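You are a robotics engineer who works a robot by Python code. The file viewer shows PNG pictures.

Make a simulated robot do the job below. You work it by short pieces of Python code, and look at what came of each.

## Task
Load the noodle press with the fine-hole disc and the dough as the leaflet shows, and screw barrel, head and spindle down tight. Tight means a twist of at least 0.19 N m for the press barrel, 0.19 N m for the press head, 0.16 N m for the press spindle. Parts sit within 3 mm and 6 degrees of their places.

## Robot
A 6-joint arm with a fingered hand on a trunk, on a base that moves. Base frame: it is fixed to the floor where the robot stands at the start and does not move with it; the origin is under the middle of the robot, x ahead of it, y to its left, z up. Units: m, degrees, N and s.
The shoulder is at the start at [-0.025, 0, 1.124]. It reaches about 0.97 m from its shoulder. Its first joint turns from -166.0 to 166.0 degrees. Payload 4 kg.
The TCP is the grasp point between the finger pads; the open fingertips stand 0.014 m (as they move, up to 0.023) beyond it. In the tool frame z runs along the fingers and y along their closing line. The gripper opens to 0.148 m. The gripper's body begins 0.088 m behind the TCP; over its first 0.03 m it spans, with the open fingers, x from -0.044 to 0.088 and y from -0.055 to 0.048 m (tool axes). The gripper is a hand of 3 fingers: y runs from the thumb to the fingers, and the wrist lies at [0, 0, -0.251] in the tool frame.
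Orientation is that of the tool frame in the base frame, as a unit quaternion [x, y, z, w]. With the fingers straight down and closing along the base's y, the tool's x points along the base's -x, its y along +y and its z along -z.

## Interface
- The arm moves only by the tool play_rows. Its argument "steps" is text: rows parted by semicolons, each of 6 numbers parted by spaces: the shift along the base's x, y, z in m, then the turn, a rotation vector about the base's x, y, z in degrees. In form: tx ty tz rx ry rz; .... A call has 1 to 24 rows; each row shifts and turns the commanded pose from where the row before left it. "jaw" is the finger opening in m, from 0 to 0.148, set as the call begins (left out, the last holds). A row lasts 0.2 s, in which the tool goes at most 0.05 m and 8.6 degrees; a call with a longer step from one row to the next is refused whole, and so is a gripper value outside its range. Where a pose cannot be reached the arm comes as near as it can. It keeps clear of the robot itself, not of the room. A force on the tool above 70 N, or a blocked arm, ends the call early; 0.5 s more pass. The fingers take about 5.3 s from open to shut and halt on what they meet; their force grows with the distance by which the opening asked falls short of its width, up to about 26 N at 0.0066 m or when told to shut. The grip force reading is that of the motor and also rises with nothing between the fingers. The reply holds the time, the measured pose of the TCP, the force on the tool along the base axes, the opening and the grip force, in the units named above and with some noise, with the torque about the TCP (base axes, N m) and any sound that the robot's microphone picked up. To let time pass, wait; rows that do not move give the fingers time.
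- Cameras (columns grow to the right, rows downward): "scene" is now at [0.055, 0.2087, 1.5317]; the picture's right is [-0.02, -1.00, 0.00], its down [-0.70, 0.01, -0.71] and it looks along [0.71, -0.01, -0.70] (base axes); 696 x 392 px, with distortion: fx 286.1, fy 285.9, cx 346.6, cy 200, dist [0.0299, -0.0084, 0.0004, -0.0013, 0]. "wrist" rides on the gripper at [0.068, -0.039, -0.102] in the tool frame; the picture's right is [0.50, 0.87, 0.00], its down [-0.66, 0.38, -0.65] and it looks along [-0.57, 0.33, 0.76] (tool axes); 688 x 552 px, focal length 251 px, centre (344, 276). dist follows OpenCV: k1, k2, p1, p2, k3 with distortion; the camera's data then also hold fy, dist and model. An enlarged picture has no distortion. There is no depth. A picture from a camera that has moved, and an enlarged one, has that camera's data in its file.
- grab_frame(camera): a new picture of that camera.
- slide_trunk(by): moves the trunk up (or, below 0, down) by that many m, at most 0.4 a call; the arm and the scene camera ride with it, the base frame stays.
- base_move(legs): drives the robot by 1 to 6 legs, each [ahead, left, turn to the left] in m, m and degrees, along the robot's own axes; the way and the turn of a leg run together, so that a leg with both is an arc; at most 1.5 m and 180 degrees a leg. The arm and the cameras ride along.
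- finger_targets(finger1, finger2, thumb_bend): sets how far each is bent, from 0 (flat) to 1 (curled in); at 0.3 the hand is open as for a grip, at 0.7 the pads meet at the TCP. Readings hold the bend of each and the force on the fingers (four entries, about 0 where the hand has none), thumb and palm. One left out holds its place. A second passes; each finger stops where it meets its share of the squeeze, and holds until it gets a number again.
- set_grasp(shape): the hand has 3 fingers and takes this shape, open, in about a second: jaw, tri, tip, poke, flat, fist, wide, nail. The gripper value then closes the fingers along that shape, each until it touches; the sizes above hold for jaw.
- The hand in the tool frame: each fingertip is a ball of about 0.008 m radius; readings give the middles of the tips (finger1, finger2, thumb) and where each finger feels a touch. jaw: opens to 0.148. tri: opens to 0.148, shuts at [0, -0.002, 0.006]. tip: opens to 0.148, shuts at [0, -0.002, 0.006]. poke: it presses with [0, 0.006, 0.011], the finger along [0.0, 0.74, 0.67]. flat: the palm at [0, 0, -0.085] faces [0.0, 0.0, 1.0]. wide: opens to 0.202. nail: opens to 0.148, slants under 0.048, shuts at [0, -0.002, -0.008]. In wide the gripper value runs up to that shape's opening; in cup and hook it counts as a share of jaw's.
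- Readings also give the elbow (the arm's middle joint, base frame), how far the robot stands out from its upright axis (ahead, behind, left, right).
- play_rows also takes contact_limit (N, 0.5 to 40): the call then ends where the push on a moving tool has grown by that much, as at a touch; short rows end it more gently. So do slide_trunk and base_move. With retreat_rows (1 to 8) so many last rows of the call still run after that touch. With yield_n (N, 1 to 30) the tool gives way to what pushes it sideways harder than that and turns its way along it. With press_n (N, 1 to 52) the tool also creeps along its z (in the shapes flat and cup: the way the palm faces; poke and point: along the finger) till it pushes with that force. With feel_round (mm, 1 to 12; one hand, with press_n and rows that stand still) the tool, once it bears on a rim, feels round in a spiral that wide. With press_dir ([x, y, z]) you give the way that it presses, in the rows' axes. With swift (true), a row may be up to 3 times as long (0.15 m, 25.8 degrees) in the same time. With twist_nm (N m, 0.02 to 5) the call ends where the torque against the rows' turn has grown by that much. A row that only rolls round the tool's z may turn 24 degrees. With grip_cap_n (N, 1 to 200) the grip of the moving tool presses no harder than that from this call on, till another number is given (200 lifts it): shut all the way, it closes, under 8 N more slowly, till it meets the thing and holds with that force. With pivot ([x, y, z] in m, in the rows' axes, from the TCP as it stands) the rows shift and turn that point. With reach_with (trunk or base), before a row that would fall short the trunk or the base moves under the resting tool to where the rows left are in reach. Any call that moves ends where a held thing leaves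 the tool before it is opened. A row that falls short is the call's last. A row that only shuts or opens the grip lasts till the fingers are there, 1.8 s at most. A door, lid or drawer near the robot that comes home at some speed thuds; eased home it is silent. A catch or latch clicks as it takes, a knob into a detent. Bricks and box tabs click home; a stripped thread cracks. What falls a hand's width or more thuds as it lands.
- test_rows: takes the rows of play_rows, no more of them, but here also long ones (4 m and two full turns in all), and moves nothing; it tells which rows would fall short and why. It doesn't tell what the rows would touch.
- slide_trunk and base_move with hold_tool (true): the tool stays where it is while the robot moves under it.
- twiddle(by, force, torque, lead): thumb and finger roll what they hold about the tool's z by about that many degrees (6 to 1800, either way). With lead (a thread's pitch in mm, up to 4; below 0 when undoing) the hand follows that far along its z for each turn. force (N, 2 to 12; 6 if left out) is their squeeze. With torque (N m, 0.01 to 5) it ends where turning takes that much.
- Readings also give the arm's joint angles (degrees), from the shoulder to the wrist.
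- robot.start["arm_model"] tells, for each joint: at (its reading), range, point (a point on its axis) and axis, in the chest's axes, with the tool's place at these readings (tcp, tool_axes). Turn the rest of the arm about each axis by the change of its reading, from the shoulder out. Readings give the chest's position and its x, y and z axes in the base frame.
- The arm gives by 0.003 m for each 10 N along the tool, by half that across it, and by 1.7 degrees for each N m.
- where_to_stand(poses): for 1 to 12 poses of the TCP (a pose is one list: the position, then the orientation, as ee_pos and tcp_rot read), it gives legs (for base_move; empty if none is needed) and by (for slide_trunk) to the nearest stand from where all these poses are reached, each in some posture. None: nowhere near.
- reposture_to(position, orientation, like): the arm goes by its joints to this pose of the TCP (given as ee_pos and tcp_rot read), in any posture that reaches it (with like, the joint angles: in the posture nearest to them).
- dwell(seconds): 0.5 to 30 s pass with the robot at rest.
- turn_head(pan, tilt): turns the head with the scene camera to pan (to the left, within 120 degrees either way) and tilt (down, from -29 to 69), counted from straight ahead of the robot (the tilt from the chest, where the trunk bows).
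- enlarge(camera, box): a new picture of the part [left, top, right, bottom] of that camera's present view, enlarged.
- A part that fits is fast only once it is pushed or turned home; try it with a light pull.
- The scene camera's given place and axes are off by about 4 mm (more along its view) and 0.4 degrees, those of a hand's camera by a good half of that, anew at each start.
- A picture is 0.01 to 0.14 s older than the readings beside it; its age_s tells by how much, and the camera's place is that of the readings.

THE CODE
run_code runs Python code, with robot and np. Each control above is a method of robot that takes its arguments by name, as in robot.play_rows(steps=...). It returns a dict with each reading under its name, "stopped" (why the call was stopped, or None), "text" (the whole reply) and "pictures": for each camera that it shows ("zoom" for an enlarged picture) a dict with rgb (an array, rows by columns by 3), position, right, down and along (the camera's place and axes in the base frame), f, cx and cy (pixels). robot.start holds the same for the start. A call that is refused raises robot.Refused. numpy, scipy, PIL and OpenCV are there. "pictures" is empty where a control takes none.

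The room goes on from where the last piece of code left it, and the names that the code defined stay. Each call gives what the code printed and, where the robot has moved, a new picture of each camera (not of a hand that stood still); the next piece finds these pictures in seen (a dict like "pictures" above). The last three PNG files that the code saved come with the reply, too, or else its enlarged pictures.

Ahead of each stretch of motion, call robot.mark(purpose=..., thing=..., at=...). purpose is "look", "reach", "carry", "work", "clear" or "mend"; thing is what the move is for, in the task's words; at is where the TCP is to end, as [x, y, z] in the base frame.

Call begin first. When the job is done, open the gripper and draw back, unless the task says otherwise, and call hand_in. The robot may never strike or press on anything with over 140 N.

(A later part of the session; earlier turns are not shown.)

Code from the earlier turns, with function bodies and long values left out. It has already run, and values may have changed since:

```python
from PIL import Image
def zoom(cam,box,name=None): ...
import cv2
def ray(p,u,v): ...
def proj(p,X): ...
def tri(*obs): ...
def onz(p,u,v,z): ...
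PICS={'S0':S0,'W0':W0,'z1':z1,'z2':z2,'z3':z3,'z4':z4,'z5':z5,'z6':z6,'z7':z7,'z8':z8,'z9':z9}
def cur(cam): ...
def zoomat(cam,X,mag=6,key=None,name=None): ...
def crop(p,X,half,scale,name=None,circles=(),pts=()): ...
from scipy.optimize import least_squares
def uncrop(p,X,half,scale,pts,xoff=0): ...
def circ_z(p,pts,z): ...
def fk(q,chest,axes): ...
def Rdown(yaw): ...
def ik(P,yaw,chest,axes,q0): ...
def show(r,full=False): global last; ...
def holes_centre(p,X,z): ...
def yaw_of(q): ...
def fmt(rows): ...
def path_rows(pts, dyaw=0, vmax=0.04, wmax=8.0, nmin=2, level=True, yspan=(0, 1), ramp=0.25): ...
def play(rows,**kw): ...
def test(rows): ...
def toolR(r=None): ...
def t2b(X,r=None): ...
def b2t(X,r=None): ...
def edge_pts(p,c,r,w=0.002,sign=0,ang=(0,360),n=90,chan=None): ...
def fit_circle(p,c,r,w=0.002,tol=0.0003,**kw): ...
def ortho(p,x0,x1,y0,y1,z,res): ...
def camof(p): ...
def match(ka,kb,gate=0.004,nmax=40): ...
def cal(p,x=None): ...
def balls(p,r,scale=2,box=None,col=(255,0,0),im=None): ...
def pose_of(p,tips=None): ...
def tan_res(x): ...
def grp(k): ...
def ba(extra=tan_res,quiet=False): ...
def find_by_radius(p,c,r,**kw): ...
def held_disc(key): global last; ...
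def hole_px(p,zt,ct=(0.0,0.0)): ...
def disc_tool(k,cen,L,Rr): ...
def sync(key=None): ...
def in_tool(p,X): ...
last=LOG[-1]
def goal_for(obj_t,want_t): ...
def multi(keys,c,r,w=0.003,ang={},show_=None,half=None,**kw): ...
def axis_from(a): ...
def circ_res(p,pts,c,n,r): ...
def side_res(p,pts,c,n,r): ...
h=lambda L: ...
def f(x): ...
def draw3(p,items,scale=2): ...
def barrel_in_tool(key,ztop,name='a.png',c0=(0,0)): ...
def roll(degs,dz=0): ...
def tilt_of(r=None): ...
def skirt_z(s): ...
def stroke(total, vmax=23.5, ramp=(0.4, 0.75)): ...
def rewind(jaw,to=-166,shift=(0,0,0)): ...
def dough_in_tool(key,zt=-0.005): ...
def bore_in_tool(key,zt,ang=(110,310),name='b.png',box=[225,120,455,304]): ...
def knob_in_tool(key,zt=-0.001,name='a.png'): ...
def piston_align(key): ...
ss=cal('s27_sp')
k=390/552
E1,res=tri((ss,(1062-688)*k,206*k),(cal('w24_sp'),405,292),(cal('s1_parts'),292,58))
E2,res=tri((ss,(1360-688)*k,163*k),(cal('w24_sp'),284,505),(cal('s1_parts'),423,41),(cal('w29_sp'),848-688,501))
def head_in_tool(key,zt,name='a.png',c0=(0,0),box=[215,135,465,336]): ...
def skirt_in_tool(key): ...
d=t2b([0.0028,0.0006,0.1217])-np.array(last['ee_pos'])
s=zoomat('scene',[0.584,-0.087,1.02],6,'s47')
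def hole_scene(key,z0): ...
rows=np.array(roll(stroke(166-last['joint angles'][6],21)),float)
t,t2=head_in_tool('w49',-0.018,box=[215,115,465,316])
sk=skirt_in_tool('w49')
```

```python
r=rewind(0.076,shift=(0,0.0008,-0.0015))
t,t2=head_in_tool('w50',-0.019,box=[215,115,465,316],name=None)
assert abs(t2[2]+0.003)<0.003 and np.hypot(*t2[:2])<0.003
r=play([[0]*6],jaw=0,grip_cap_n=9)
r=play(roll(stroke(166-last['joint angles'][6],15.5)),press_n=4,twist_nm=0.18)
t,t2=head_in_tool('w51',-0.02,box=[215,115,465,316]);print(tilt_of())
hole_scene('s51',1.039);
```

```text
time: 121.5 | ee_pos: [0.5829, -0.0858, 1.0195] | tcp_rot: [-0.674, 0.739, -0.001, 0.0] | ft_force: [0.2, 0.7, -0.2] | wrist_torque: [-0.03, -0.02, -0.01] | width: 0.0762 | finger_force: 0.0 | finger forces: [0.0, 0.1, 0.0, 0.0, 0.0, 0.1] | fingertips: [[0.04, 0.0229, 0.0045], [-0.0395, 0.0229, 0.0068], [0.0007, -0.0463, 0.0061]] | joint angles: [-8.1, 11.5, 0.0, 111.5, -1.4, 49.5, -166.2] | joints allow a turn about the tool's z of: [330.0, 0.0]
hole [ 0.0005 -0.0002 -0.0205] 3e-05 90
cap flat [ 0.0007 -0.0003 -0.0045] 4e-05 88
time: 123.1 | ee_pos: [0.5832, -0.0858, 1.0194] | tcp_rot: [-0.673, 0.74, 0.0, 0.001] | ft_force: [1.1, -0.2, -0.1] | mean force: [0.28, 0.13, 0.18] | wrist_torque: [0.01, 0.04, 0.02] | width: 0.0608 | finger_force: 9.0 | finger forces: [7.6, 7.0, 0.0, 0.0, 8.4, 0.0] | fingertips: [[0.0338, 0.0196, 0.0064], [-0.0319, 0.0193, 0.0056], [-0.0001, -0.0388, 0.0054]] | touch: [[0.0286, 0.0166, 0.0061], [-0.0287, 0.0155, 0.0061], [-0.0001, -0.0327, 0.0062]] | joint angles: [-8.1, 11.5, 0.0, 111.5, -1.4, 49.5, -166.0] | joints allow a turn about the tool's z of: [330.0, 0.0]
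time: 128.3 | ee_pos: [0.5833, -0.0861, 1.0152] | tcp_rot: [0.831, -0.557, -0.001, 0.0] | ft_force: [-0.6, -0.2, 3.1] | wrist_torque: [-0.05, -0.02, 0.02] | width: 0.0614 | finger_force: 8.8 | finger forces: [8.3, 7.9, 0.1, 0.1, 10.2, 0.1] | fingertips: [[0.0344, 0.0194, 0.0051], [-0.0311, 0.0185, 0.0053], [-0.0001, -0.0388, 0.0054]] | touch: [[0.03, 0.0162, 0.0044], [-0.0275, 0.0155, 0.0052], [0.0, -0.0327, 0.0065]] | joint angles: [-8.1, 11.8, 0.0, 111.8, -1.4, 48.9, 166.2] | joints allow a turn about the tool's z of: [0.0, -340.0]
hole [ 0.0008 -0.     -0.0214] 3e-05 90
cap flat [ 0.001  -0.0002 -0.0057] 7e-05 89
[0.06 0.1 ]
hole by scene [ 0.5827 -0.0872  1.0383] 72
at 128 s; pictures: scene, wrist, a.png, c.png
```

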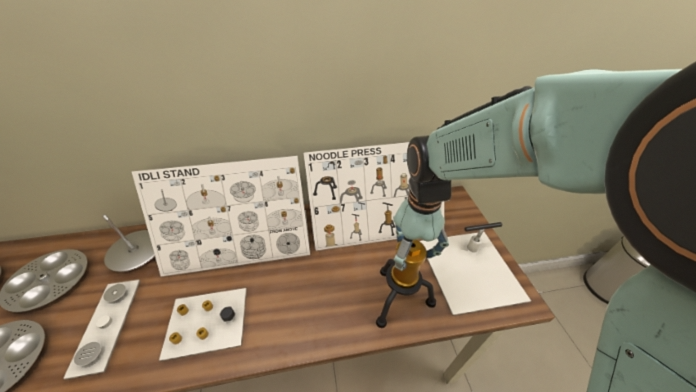

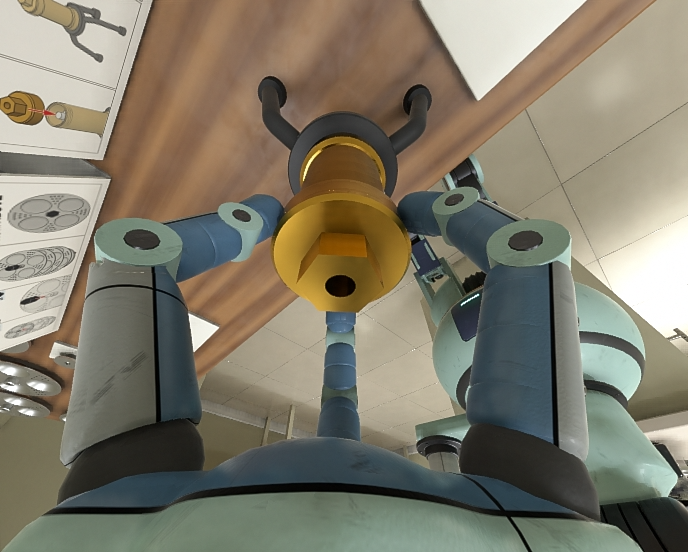

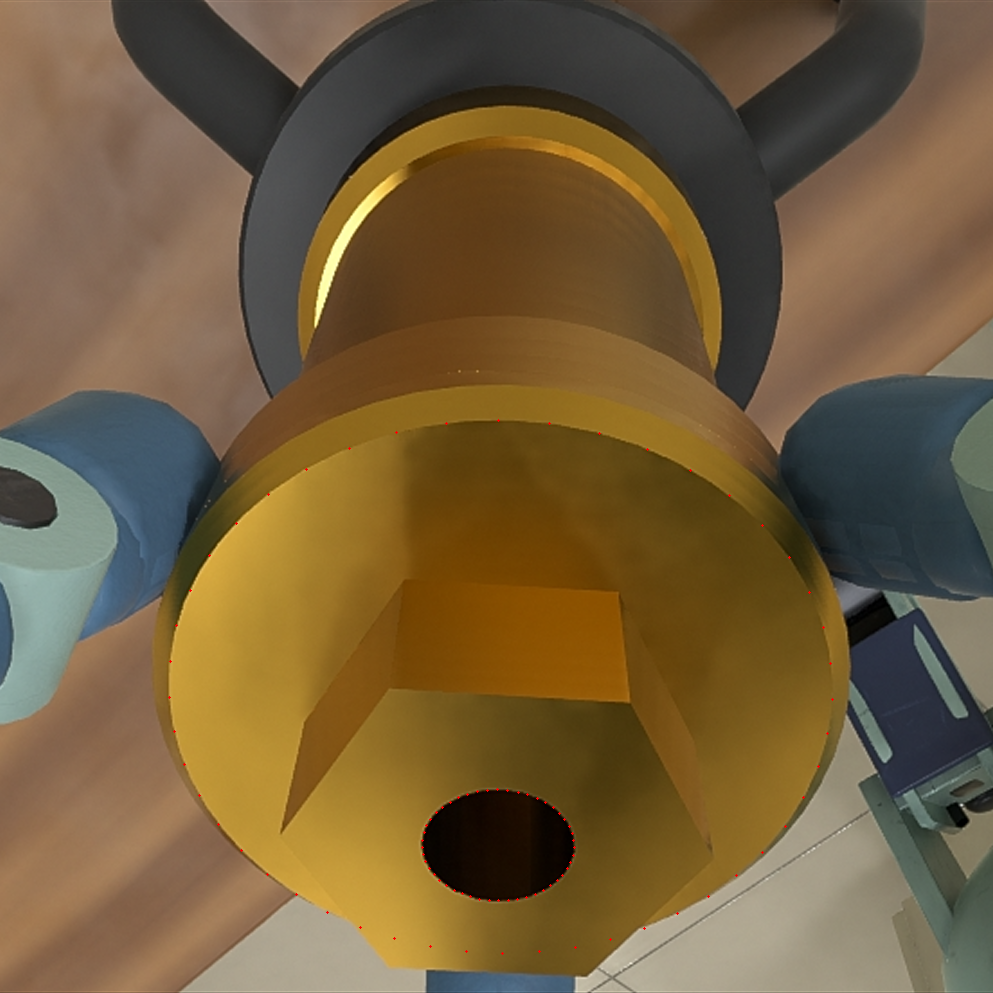

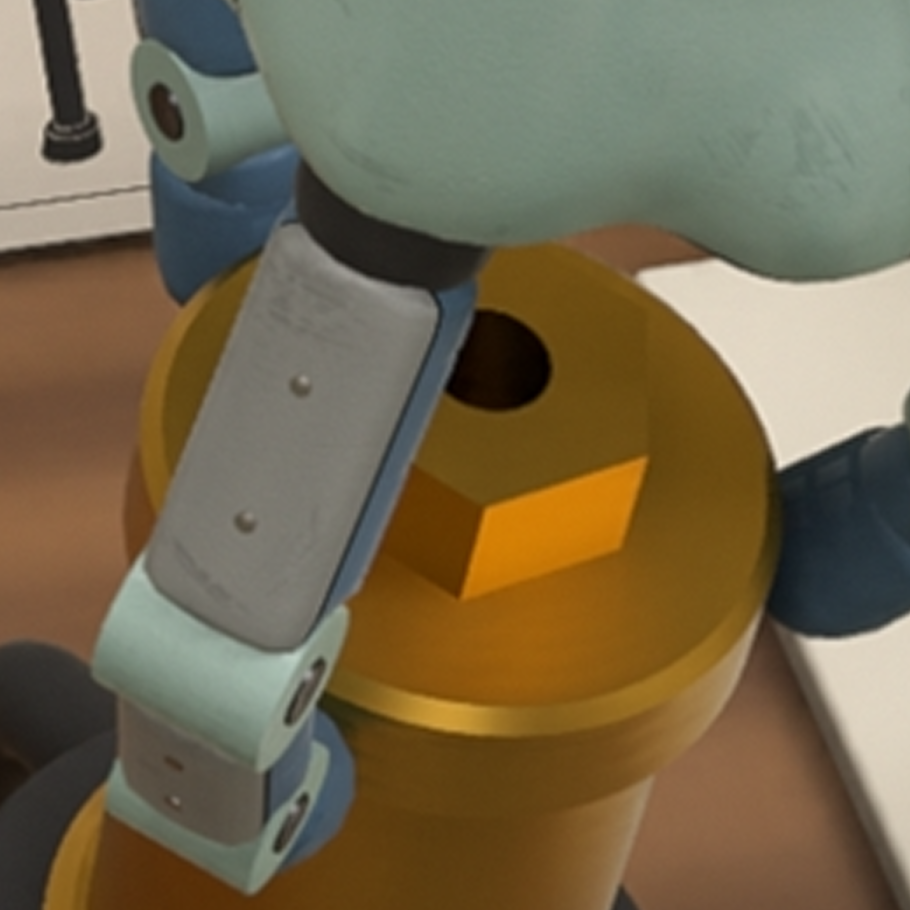

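```python
r=rewind(0.076,to=-70,shift=(0,0,0.002))
r=play([[0]*6],jaw=0,grip_cap_n=9)
r=play(roll([4]+[8]*22),press_n=4,twist_nm=0.19)
t,t2=head_in_tool('w52',-0.02,box=[215,115,465,316]);print(tilt_of())
hole_scene('s52',1.038);
```

```text
time: 132.0 | ee_pos: [0.5837, -0.0849, 1.0163] | tcp_rot: [0.097, 0.995, 0.002, 0.0] | ft_force: [0.4, -0.9, 1.3] | wrist_torque: [-0.02, -0.01, 0.01] | width: 0.0762 | finger_force: 0.0 | finger forces: [0.0, 0.0, 0.0, 0.0, 0.0, 0.0] | fingertips: [[0.0402, 0.0229, 0.0063], [-0.0406, 0.0235, 0.0049], [0.0, -0.0462, 0.006]] | joint angles: [-8.1, 11.7, 0.0, 111.7, -1.2, 49.0, -70.5] | joints allow a turn about the tool's z of: [240.0, -100.0]
time: 133.3 | ee_pos: [0.5837, -0.0851, 1.0161] | tcp_rot: [0.101, 0.995, 0.002, 0.0] | ft_force: [-0.6, -0.8, 0.4] | mean force: [-0.21, -0.49, 0.01] | wrist_torque: [0.01, 0.0, 0.01] | width: 0.0626 | finger_force: 9.0 | finger forces: [6.3, 6.7, 0.1, 0.1, 7.8, 0.1] | fingertips: [[0.0328, 0.0183, 0.0046], [-0.0335, 0.0185, 0.0051], [-0.0004, -0.0398, 0.006]] | touch: [[0.0289, 0.0158, 0.0043], [-0.0279, 0.0161, 0.0046], [-0.0005, -0.0338, 0.0064]] | joint angles: [-8.1, 11.7, 0.0, 111.7, -1.2, 49.0, -70.2] | joints allow a turn about the tool's z of: [240.0, -100.0]
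time: 135.4 | ee_pos: [0.5837, -0.085, 1.0155] | tcp_rot: [0.489, 0.872, 0.001, 0.003] | ft_force: [-1.8, 1.7, 0.3] | wrist_torque: [0.03, 0.03, 0.03] | width: 0.0624 | finger_force: 9.3 | finger forces: [7.3, 8.2, 0.1, 0.0, 9.1, 0.0] | fingertips: [[0.0328, 0.0183, 0.0046], [-0.0335, 0.0185, 0.0051], [-0.0004, -0.038, 0.0056]] | touch: [[0.0284, 0.0158, 0.0045], [-0.0294, 0.0162, 0.0047], [-0.0015, -0.0337, 0.0059]] | joint angles: [-8.2, 11.7, 0.0, 111.8, -1.6, 48.6, -22.9] | joints allow a turn about the tool's z of: [190.0, -150.0] | stopped in row 8: the torque grew by the amount asked; the commanded pose is now the measured one
hole [-0.0013 -0.001  -0.021 ] 3e-05 90
cap flat [-0.0012 -0.0011 -0.005 ] 4e-05 82
[-0.07 -0.36]
hole by scene [ 0.5827 -0.0872  1.038 ] 69
at 135 s; pictures: scene, wrist, a.png, c.png
```

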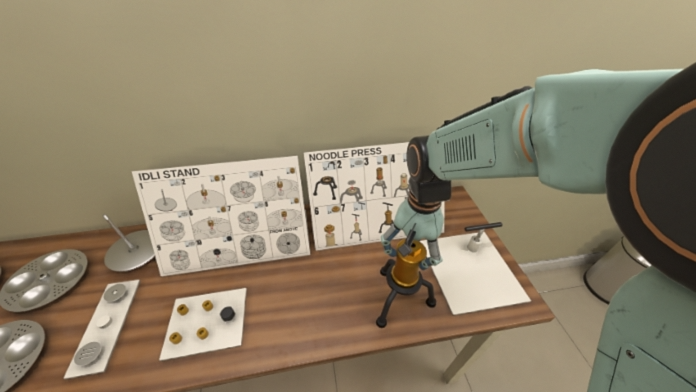

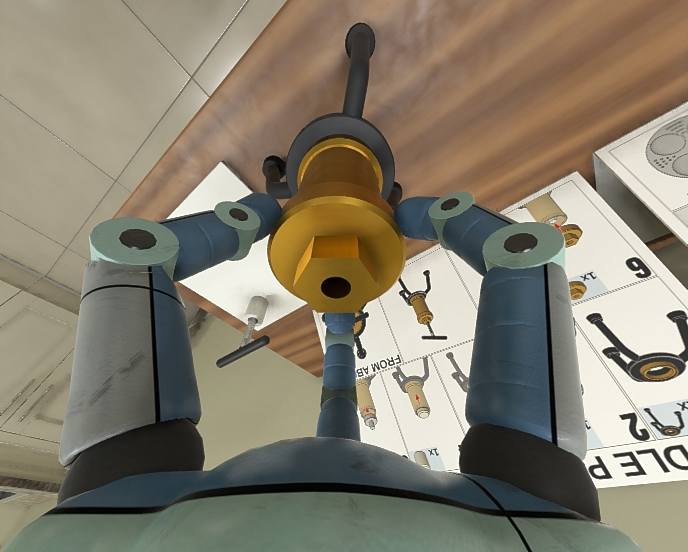

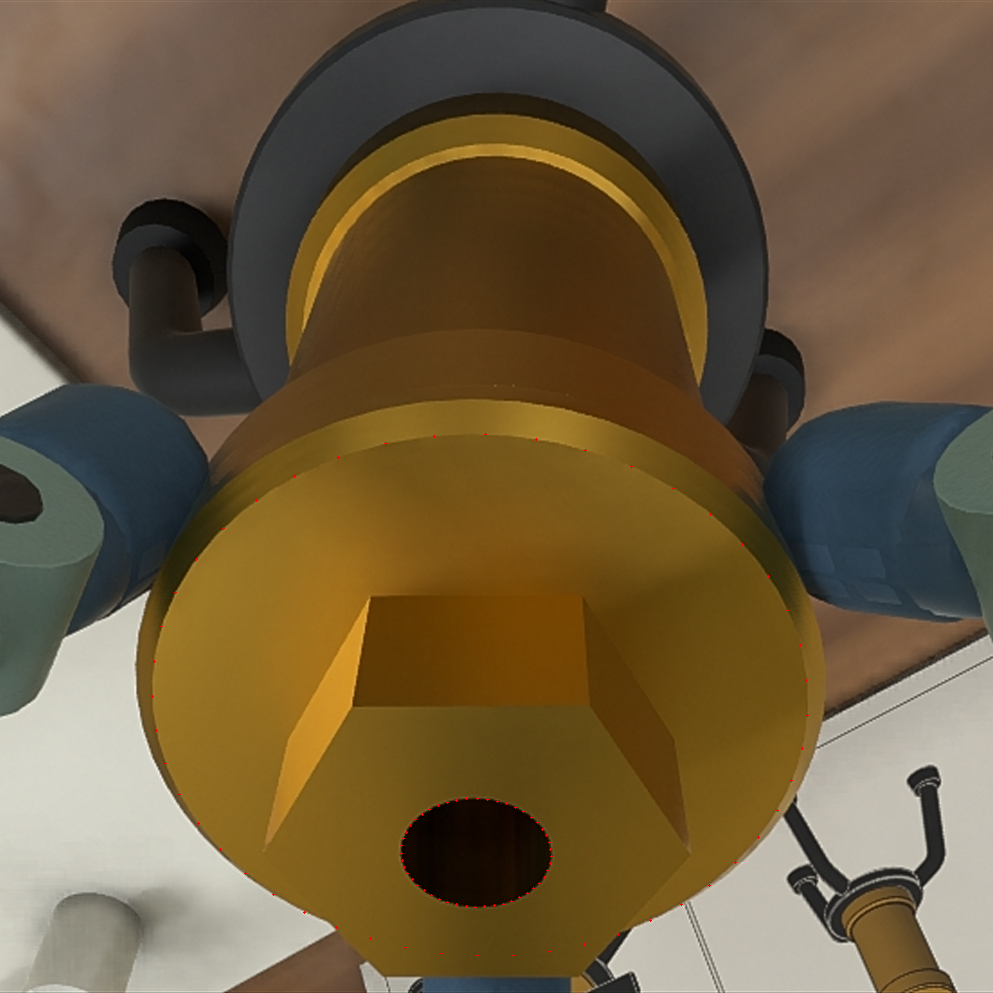

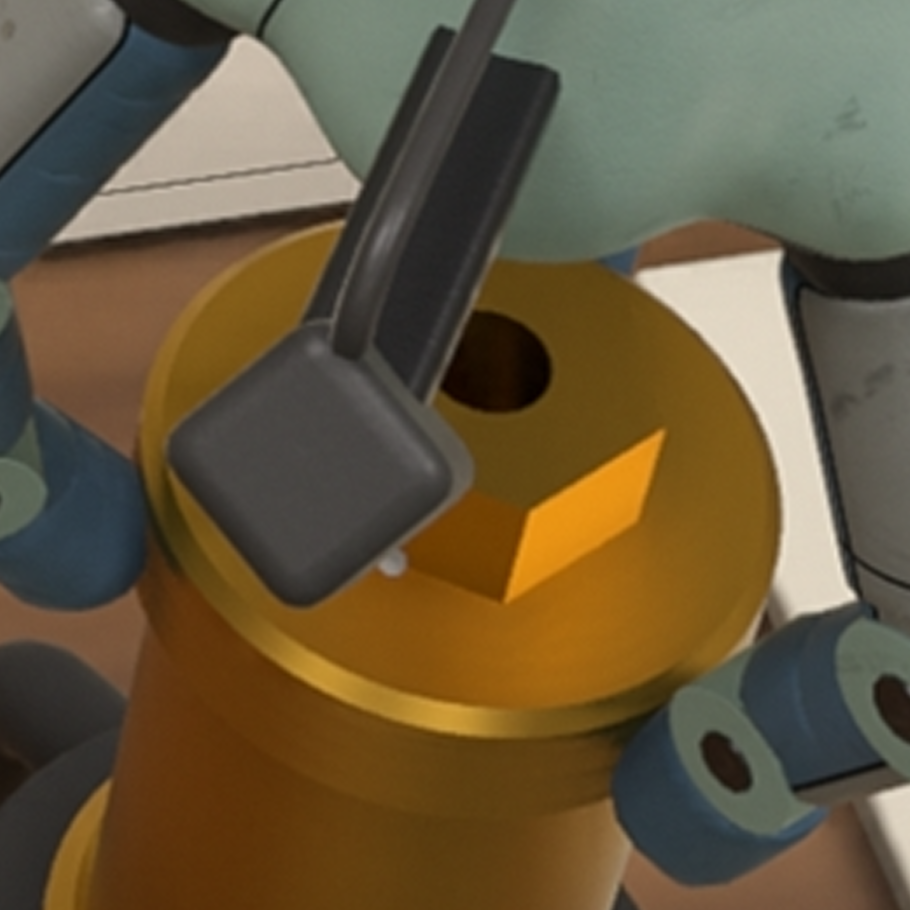

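```python
r=play(roll([1.6,1.6,1.4]),press_n=4,twist_nm=0.32)
t,t2=head_in_tool('w53',-0.02,box=[215,115,465,316],name=None)
PICS['w53_sp']=zoom('wrist',[185,285,300,377],'a.png')
```

```text
time: 136.4 | ee_pos: [0.584, -0.0853, 1.0152] | tcp_rot: [0.519, 0.855, 0.001, 0.004] | ft_force: [-0.6, 0.4, 2.2] | wrist_torque: [0.01, 0.0, 0.3] | width: 0.0624 | finger_force: 9.2 | finger forces: [8.3, 7.3, 0.0, 0.0, 8.6, 0.1] | fingertips: [[0.033, 0.0165, 0.0043], [-0.0333, 0.0199, 0.0054], [-0.0004, -0.038, 0.0056]] | touch: [[0.0281, 0.0142, 0.0052], [-0.0281, 0.0167, 0.005], [0.0012, -0.0349, 0.0057]] | joint angles: [-8.2, 11.7, 0.0, 111.9, -1.6, 48.4, -18.8] | joints allow a turn about the tool's z of: [190.0, -150.0]
hole [-0.001  -0.0009 -0.0212] 3e-05 90
cap flat [-0.0008 -0.0012 -0.0054] 8e-05 87
at 136 s; pictures: scene, wrist, a.png
```

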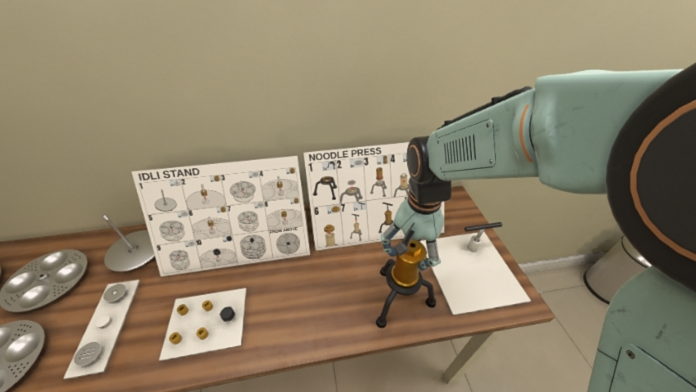

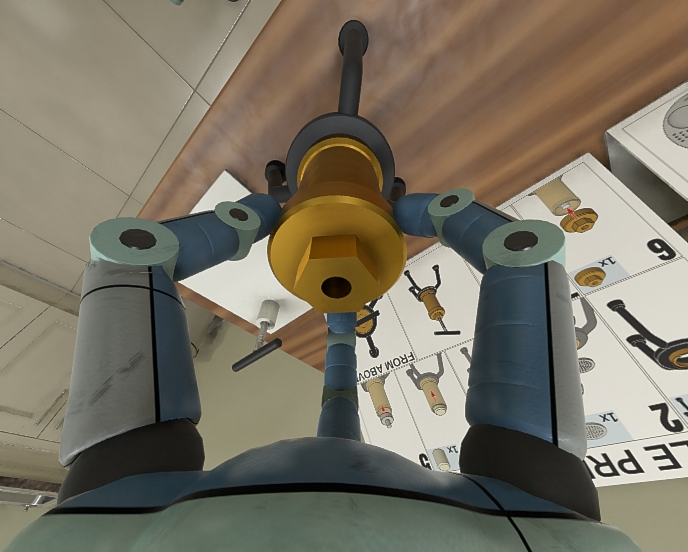

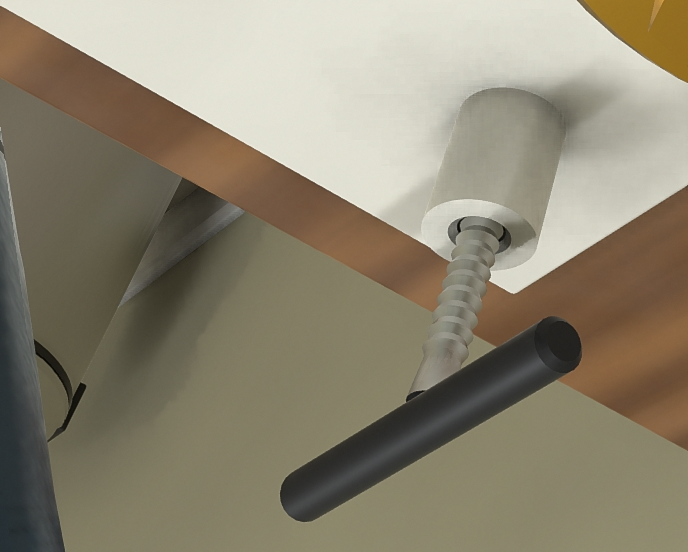

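```python
S=cal(seen['scene'])
print('leaflet top right',tri((cal('s1_l2'),590,18),(S,444,139)),'bottom right',onz(cal('s1_l3'),530,311,0.803),'bottom mid',onz(cal('s1_l3'),160,360,0.803))
W=cal('W29');ps=pose_of('W29')
for nm,(u,v),off in [('closed dip',(296,238),0.0095),('closed pip',(213,252),0.0105),('open66 dip',(235,212),0.0095),('open66 pip',(134,239),0.0105)]:
    o,d=ray(W,u,v);ot=b2t(o,ps);dt=d@toolR(ps);print(nm,ot+dt*(off-ot[0])/dt[0])
print('bar end 1',tri((cal('w53_sp'),562,342),(ss,(1062-688)*k,206*k),(cal('w24_sp'),405,292)))
SP=(E1+E2)/2;ub=(E1-E2)/np.linalg.norm(E1-E2)
print('bar radius',side_res(cal('w53_sp'),[(400,405),(425,452)],SP,ub,0),'shaft',side_res(cal('w53_sp'),[(419,367),(455,374),(441,288),(485,297)],SP,np.array([0,0,1.]),0))
p0=np.array(last['ee_pos']);G=np.array([SP[0]+0.001,SP[1],0.95])
rows=path_rows([p0+[0,0,0.03],p0+[0,0,0.08],[G[0]-0.003,G[1]+0.005,1.06],G],dyaw=38.8-yaw_of(last['tcp_rot']),vmax=0.033,wmax=8.3,yspan=(0.05,0.98),ramp=0.28)
print((p0+np.cumsum(rows[:,:3],0)).round(3));test(rows);print(tilt_of())
```

```text
leaflet top right (array([ 0.9499, -0.2448,  1.0663]), [0.0005, 0.0005]) bottom right [ 0.805 -0.272  0.803] bottom mid [ 0.7715 -0.0536  0.803 ]
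closed dip [ 0.0095 -0.0249 -0.0153]
closed pip [ 0.0105 -0.0464 -0.0414]
open66 dip [ 0.0095 -0.0481 -0.0168]
open66 pip [ 0.0105 -0.0625 -0.0475]
bar end 1 (array([ 0.7289, -0.2846,  0.9105]), [0.0006, 0.0003, 0.0003])
bar radius [np.float64(0.0064858222081152165), np.float64(0.0068297566270842675)] shaft [np.float64(0.0042212242930740555), np.float64(0.004932348334335675), np.float64(0.004822290140241184), np.float64(0.006937614710604606)]
[[ 0.584 -0.085  1.018]
 [ 0.584 -0.085  1.027]
 [ 0.584 -0.085  1.041]
 [ 0.584 -0.085  1.062]
 [ 0.591 -0.096  1.081]
 [ 0.606 -0.122  1.085]
 [ 0.623 -0.149  1.084]
 [ 0.639 -0.175  1.082]
 [ 0.655 -0.201  1.079]
 [ 0.671 -0.228  1.074]
 [ 0.686 -0.253  1.067]
 [ 0.701 -0.278  1.056]
 [ 0.715 -0.301  1.04 ]
 [ 0.726 -0.319  1.018]
 [ 0.733 -0.33   0.995]
 [ 0.736 -0.336  0.976]
 [ 0.738 -0.338  0.962]
 [ 0.738 -0.339  0.953]
 [ 0.738 -0.339  0.95 ]]
TEST every row is in reach
fingertips at the last pose, as now bent (base frame): [[0.702, -0.347, 0.944], [0.752, -0.303, 0.944], [0.763, -0.37, 0.943]]
[-0.14 -0.45]
at 136 s; pictures: scene, wrist
```

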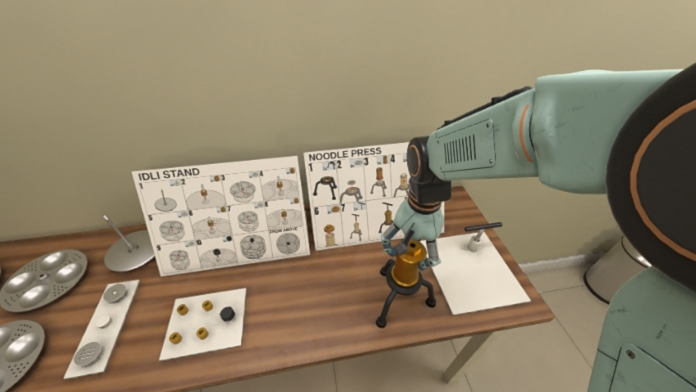

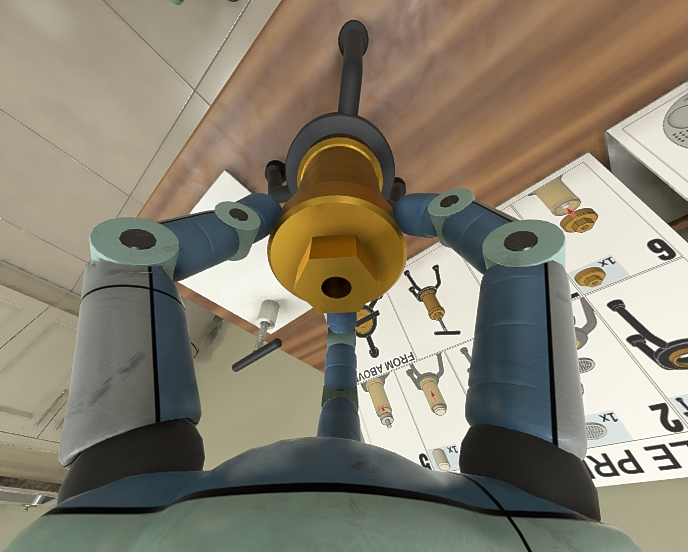

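```python
robot.mark(purpose='clear',thing='press head',at=[0.584,-0.086,1.06])
r=play([[0]*6],jaw=0.073)
t,t2=head_in_tool('w54',-0.021,box=[215,115,465,316],name=None);HOLE=t2b(t);print(HOLE,tilt_of())
p0=np.array(last['ee_pos'])
rows=path_rows([p0+[0,0,0.03],p0+[0,0,0.08],[G[0]-0.003,G[1]+0.005,1.06],G],dyaw=38.8-yaw_of(last['tcp_rot']),vmax=0.033,wmax=8.3,yspan=(0.05,0.98),ramp=0.28,level=False)
rows[4:14,3:5]+=np.array([0.07,0.3])/10
robot.mark(purpose='reach',thing='press spindle',at=[float(G[0]),float(G[1]),0.869])
r=play(rows)
PICS['W55']=cur('wrist');z=zoom('wrist',[190,110,490,351]);PICS['w55']=z;print(pose_of(z),tilt_of(),tilt_of(pose_of(z)))
Image.fromarray(cv2.resize(z['rgb'],None,fx=2,fy=2,interpolation=cv2.INTER_CUBIC)).save('a.png')
```

```text
time: 137.8 | ee_pos: [0.5839, -0.0861, 1.015] | tcp_rot: [0.523, 0.852, 0.002, 0.005] | ft_force: [0.2, 0.0, 0.3] | mean force: [0.08, 0.26, 1.07] | wrist_torque: [-0.02, 0.0, -0.02] | width: 0.0725 | finger_force: 0.1 | finger forces: [0.0, 0.1, 0.0, 0.0, 0.1, 0.1] | fingertips: [[0.0376, 0.021, 0.0051], [-0.0377, 0.0222, 0.0057], [-0.0001, -0.0437, 0.0058]] | joint angles: [-8.2, 11.8, 0.0, 112.0, -1.6, 48.2, -18.2] | joints allow a turn about the tool's z of: [190.0, -150.0]
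hole [-0.001  -0.0009 -0.0226] 3e-05 90
cap flat [-0.0007 -0.0011 -0.0071] 0.00013 86
[ 0.5833 -0.0873  1.0376] [-0.1  -0.61]
time: 141.8 | ee_pos: [0.7378, -0.339, 0.9486] | tcp_rot: [-0.334, 0.942, -0.006, 0.003] | ft_force: [-0.1, -0.2, 0.4] | wrist_torque: [-0.01, 0.01, 0.01] | width: 0.0727 | finger_force: 0.0 | finger forces: [0.1, 0.0, 0.0, 0.0, 0.1, 0.1] | fingertips: [[0.0394, 0.0215, 0.0047], [-0.038, 0.0224, 0.0053], [-0.0001, -0.0437, 0.0058]] | joint angles: [18.1, 42.0, 0.0, 70.8, 2.3, 59.4, -148.5] | joints allow a turn about the tool's z of: [320.0, -20.0]
{'ee_pos': array([ 0.7371, -0.3387,  0.9494]), 'tcp_rot': array([-0.3339,  0.9426, -0.0061,  0.0017]), 'fingertips': None} [-0.53 -0.55] [-0.59 -0.42]
at 142 s; pictures: scene, wrist, a.png
```

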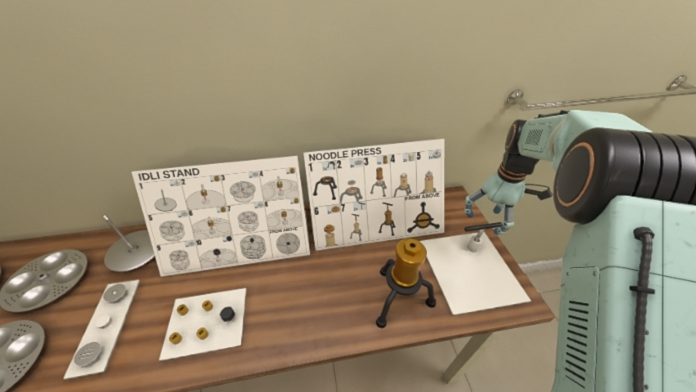

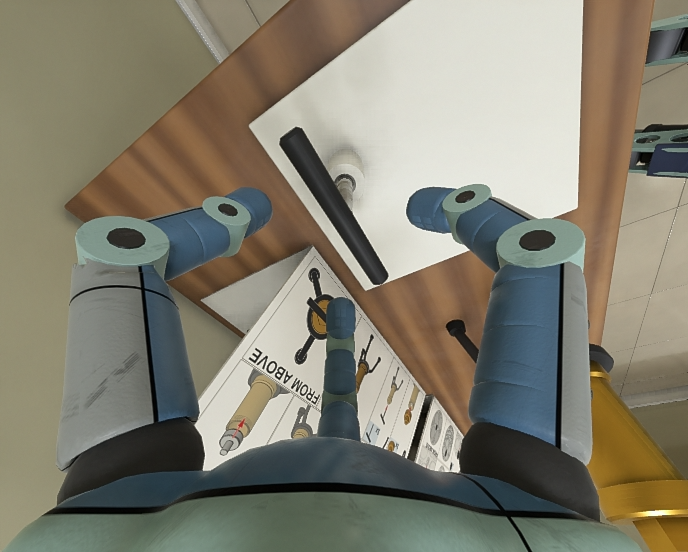

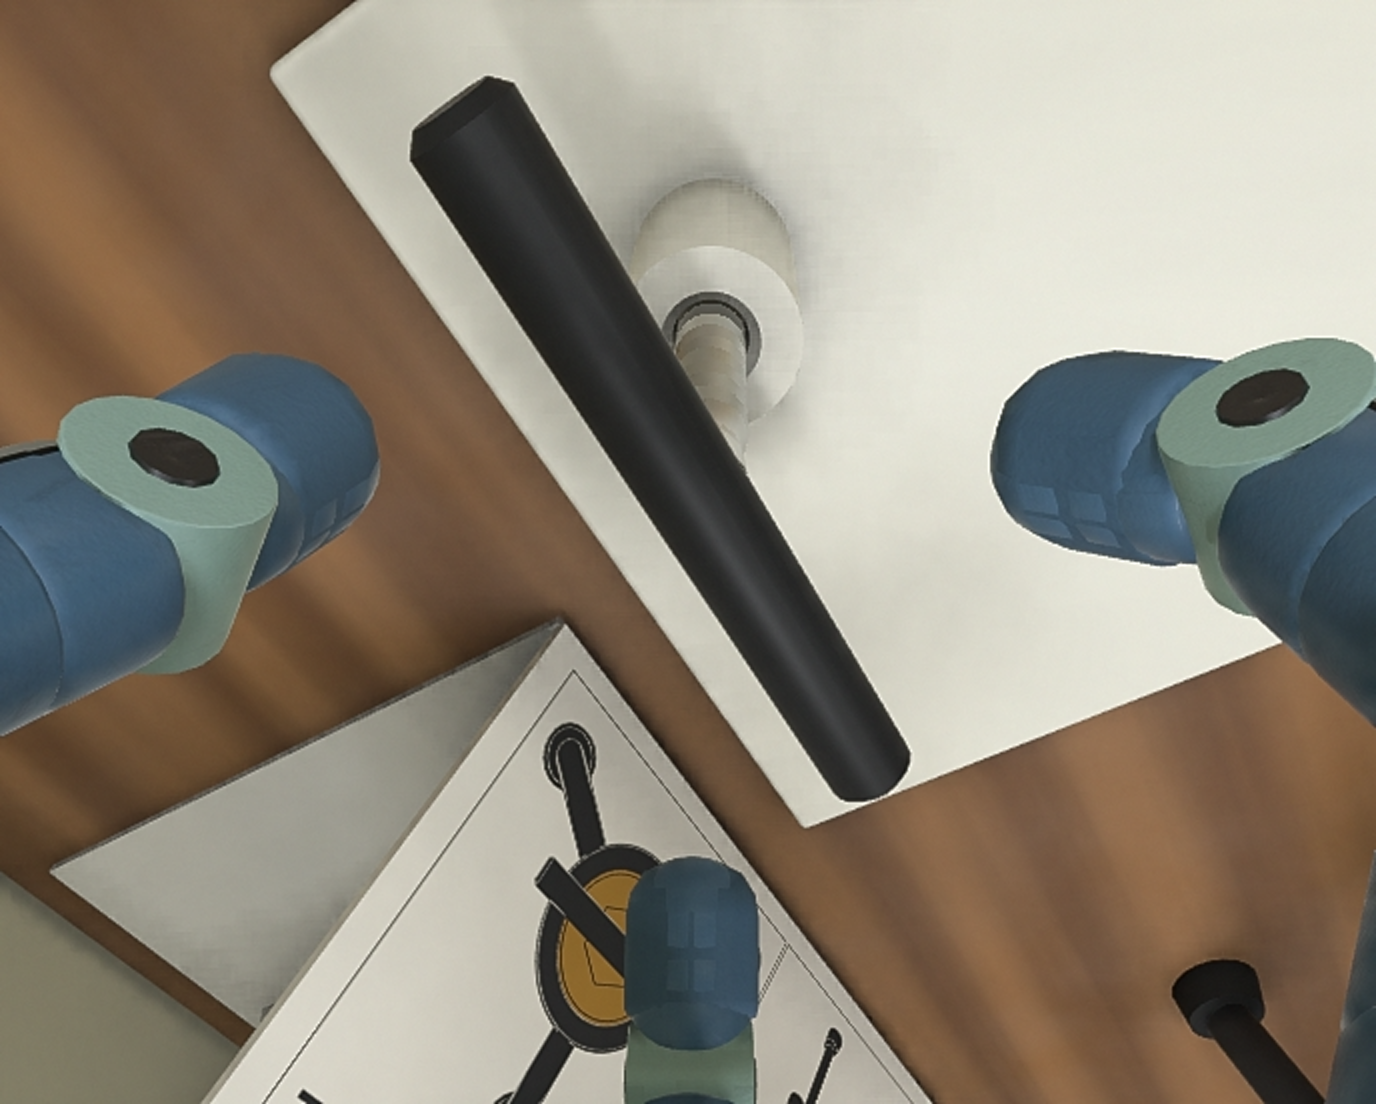

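```python
pc=cal('w55');ps=pose_of('w55')
def fit_bar(pc,pts,z,c0,a0):
    def f(x):
        a=np.radians(x[1]);u=np.array([np.cos(a),np.sin(a),0]);nn=np.array([-u[1],u[0],0]);return np.array(side_res(pc,pts,np.array([c0[0],c0[1],z])+nn*x[0],u,x[2]))*1000
    s=least_squares(f,[0,a0,0.0067]);return s.x,s.fun
print(fit_bar(pc,h([(411,158),(830,788),(515,84),(909,750)]),0.9102,SP,98.8))
hc=circ_z(pc,h([(662,330),(712,292),(762,338),(748,374)]),0.8512);print(hc,hc[0]-ps['ee_pos'])
d=(hc[0]+SP)/2-ps['ee_pos'];print(d)
assert np.hypot(*d[:2])<0.003
rows=path_rows([np.array(last['ee_pos'])+[d[0],d[1],-0.02],np.array(last['ee_pos'])+[d[0],d[1],-0.079]],vmax=0.016,level=False)
rows[:2,3:5]+=np.array([0.45,0.4])/2
r=play(rows,jaw=0.068)
PICS['W56']=cur('wrist');z=zoom('wrist',[130,110,510,415]);PICS['w56']=z;print(pose_of(z),tilt_of(),tilt_of(pose_of(z)))
ps=pose_of(z);pc=cal(z)
im=draw3(pc,[(t2b([0,0,zz],ps),toolR(ps)[:,2],0.005) for zz in (-0.03,-0.01,0.006,0.018)]);Image.fromarray(im).save('a.png')
```

```text
(array([ 0.0007, 98.9224,  0.0068]), array([-0.0217,  0.0217, -0.0208,  0.0208]))
(array([ 0.7363, -0.3378,  0.8512]), np.float64(0.00861), 0.00012) [-0.0008  0.0009 -0.0982]
[-0.0003  0.0005 -0.0686]
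time: 143.5 | ee_pos: [0.7386, -0.3368, 0.8709] | tcp_rot: [-0.333, 0.943, 0.0, -0.001] | ft_force: [-1.1, -0.8, -0.3] | wrist_torque: [0.01, 0.03, -0.03] | width: 0.0672 | finger_force: 0.0 | finger forces: [0.0, 0.0, 0.0, 0.0, 0.1, 0.0] | fingertips: [[0.0361, 0.021, 0.0048], [-0.0354, 0.0209, 0.0056], [0.0009, -0.0421, 0.0062]] | joint angles: [17.8, 48.7, 0.0, 71.7, 2.9, 52.4, -148.8] | joints allow a turn about the tool's z of: [320.0, -20.0]
{'ee_pos': array([ 0.738 , -0.3375,  0.8704]), 'tcp_rot': array([-0.3329,  0.943 ,  0.0004, -0.0011]), 'fingertips': None} [-0.04  0.11] [-0.    0.13]
at 144 s; pictures: scene, wrist, a.png
```

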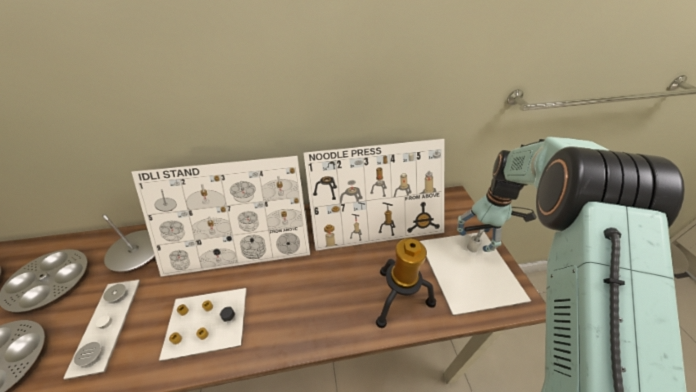

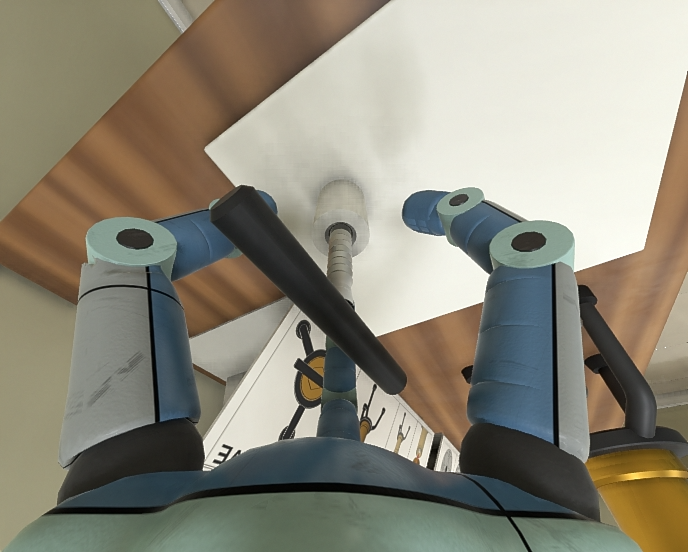

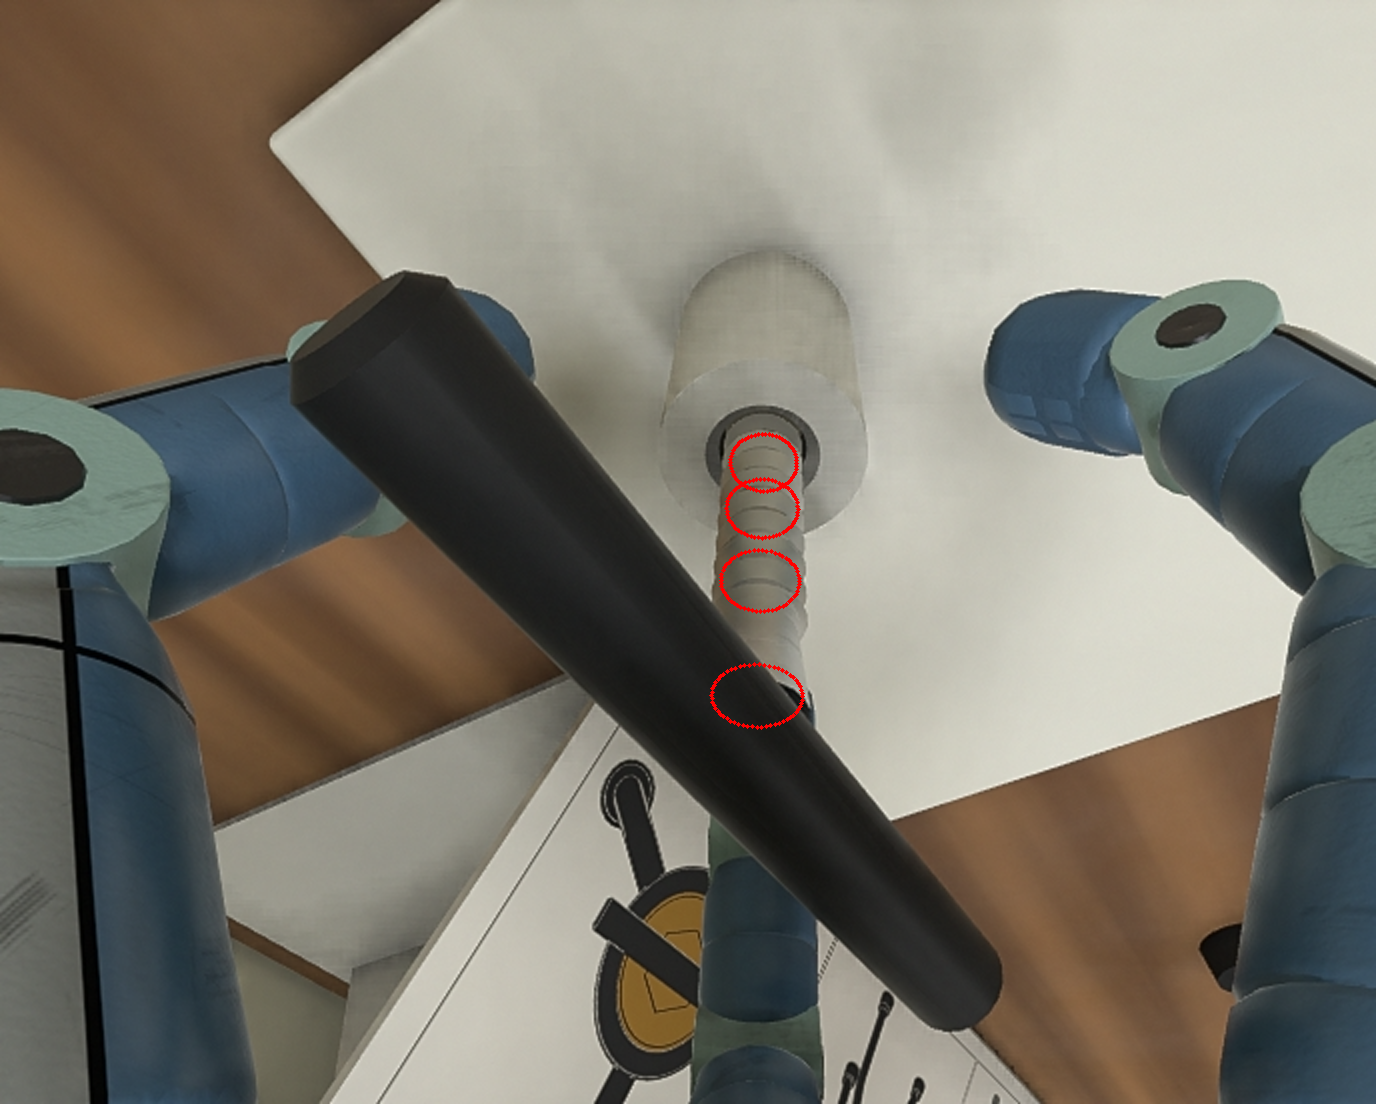

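```python
r=play([[-0.0003,-0.0005,-0.001,0,0,0]]+[[0]*6]*11,jaw=0,grip_cap_n=12)
PICS['W57']=cur('wrist');z=zoom('wrist',[130,110,510,415]);PICS['w57']=z
ps=pose_of(z);pc=cal(z)
im=draw3(pc,[(t2b([0,0,zz],ps),toolR(ps)[:,2],0.005) for zz in (-0.03,0.018)]);Image.fromarray(im).save('a.png')
s=zoomat('scene',[0.737,-0.338,0.89],6,'s57');crop(cal(s),[0.737,-0.338,0.89],150,3,'b.png');
```

```text
time: 146.1 | ee_pos: [0.7381, -0.3387, 0.8676] | tcp_rot: [-0.333, 0.943, 0.0, -0.001] | ft_force: [1.0, -0.1, -0.7] | mean force: [0.17, -0.28, 0.08] | wrist_torque: [-0.08, -0.01, 0.02] | width: 0.0051 | finger_force: 12.3 | finger forces: [9.5, 10.3, 0.0, 0.0, 11.0, 0.1] | fingertips: [[0.0101, 0.005, 0.0064], [-0.0111, 0.0068, 0.0065], [0.0005, -0.008, 0.0063]] | touch: [[0.0047, 0.0039, 0.0063], [-0.0065, 0.0049, 0.0056], [-0.0012, -0.0027, 0.0063]] | joint angles: [17.9, 48.8, 0.0, 71.6, 2.9, 52.3, -148.9] | joints allow a turn about the tool's z of: [320.0, -20.0]
at 146 s; pictures: scene, wrist, a.png, b.png
```

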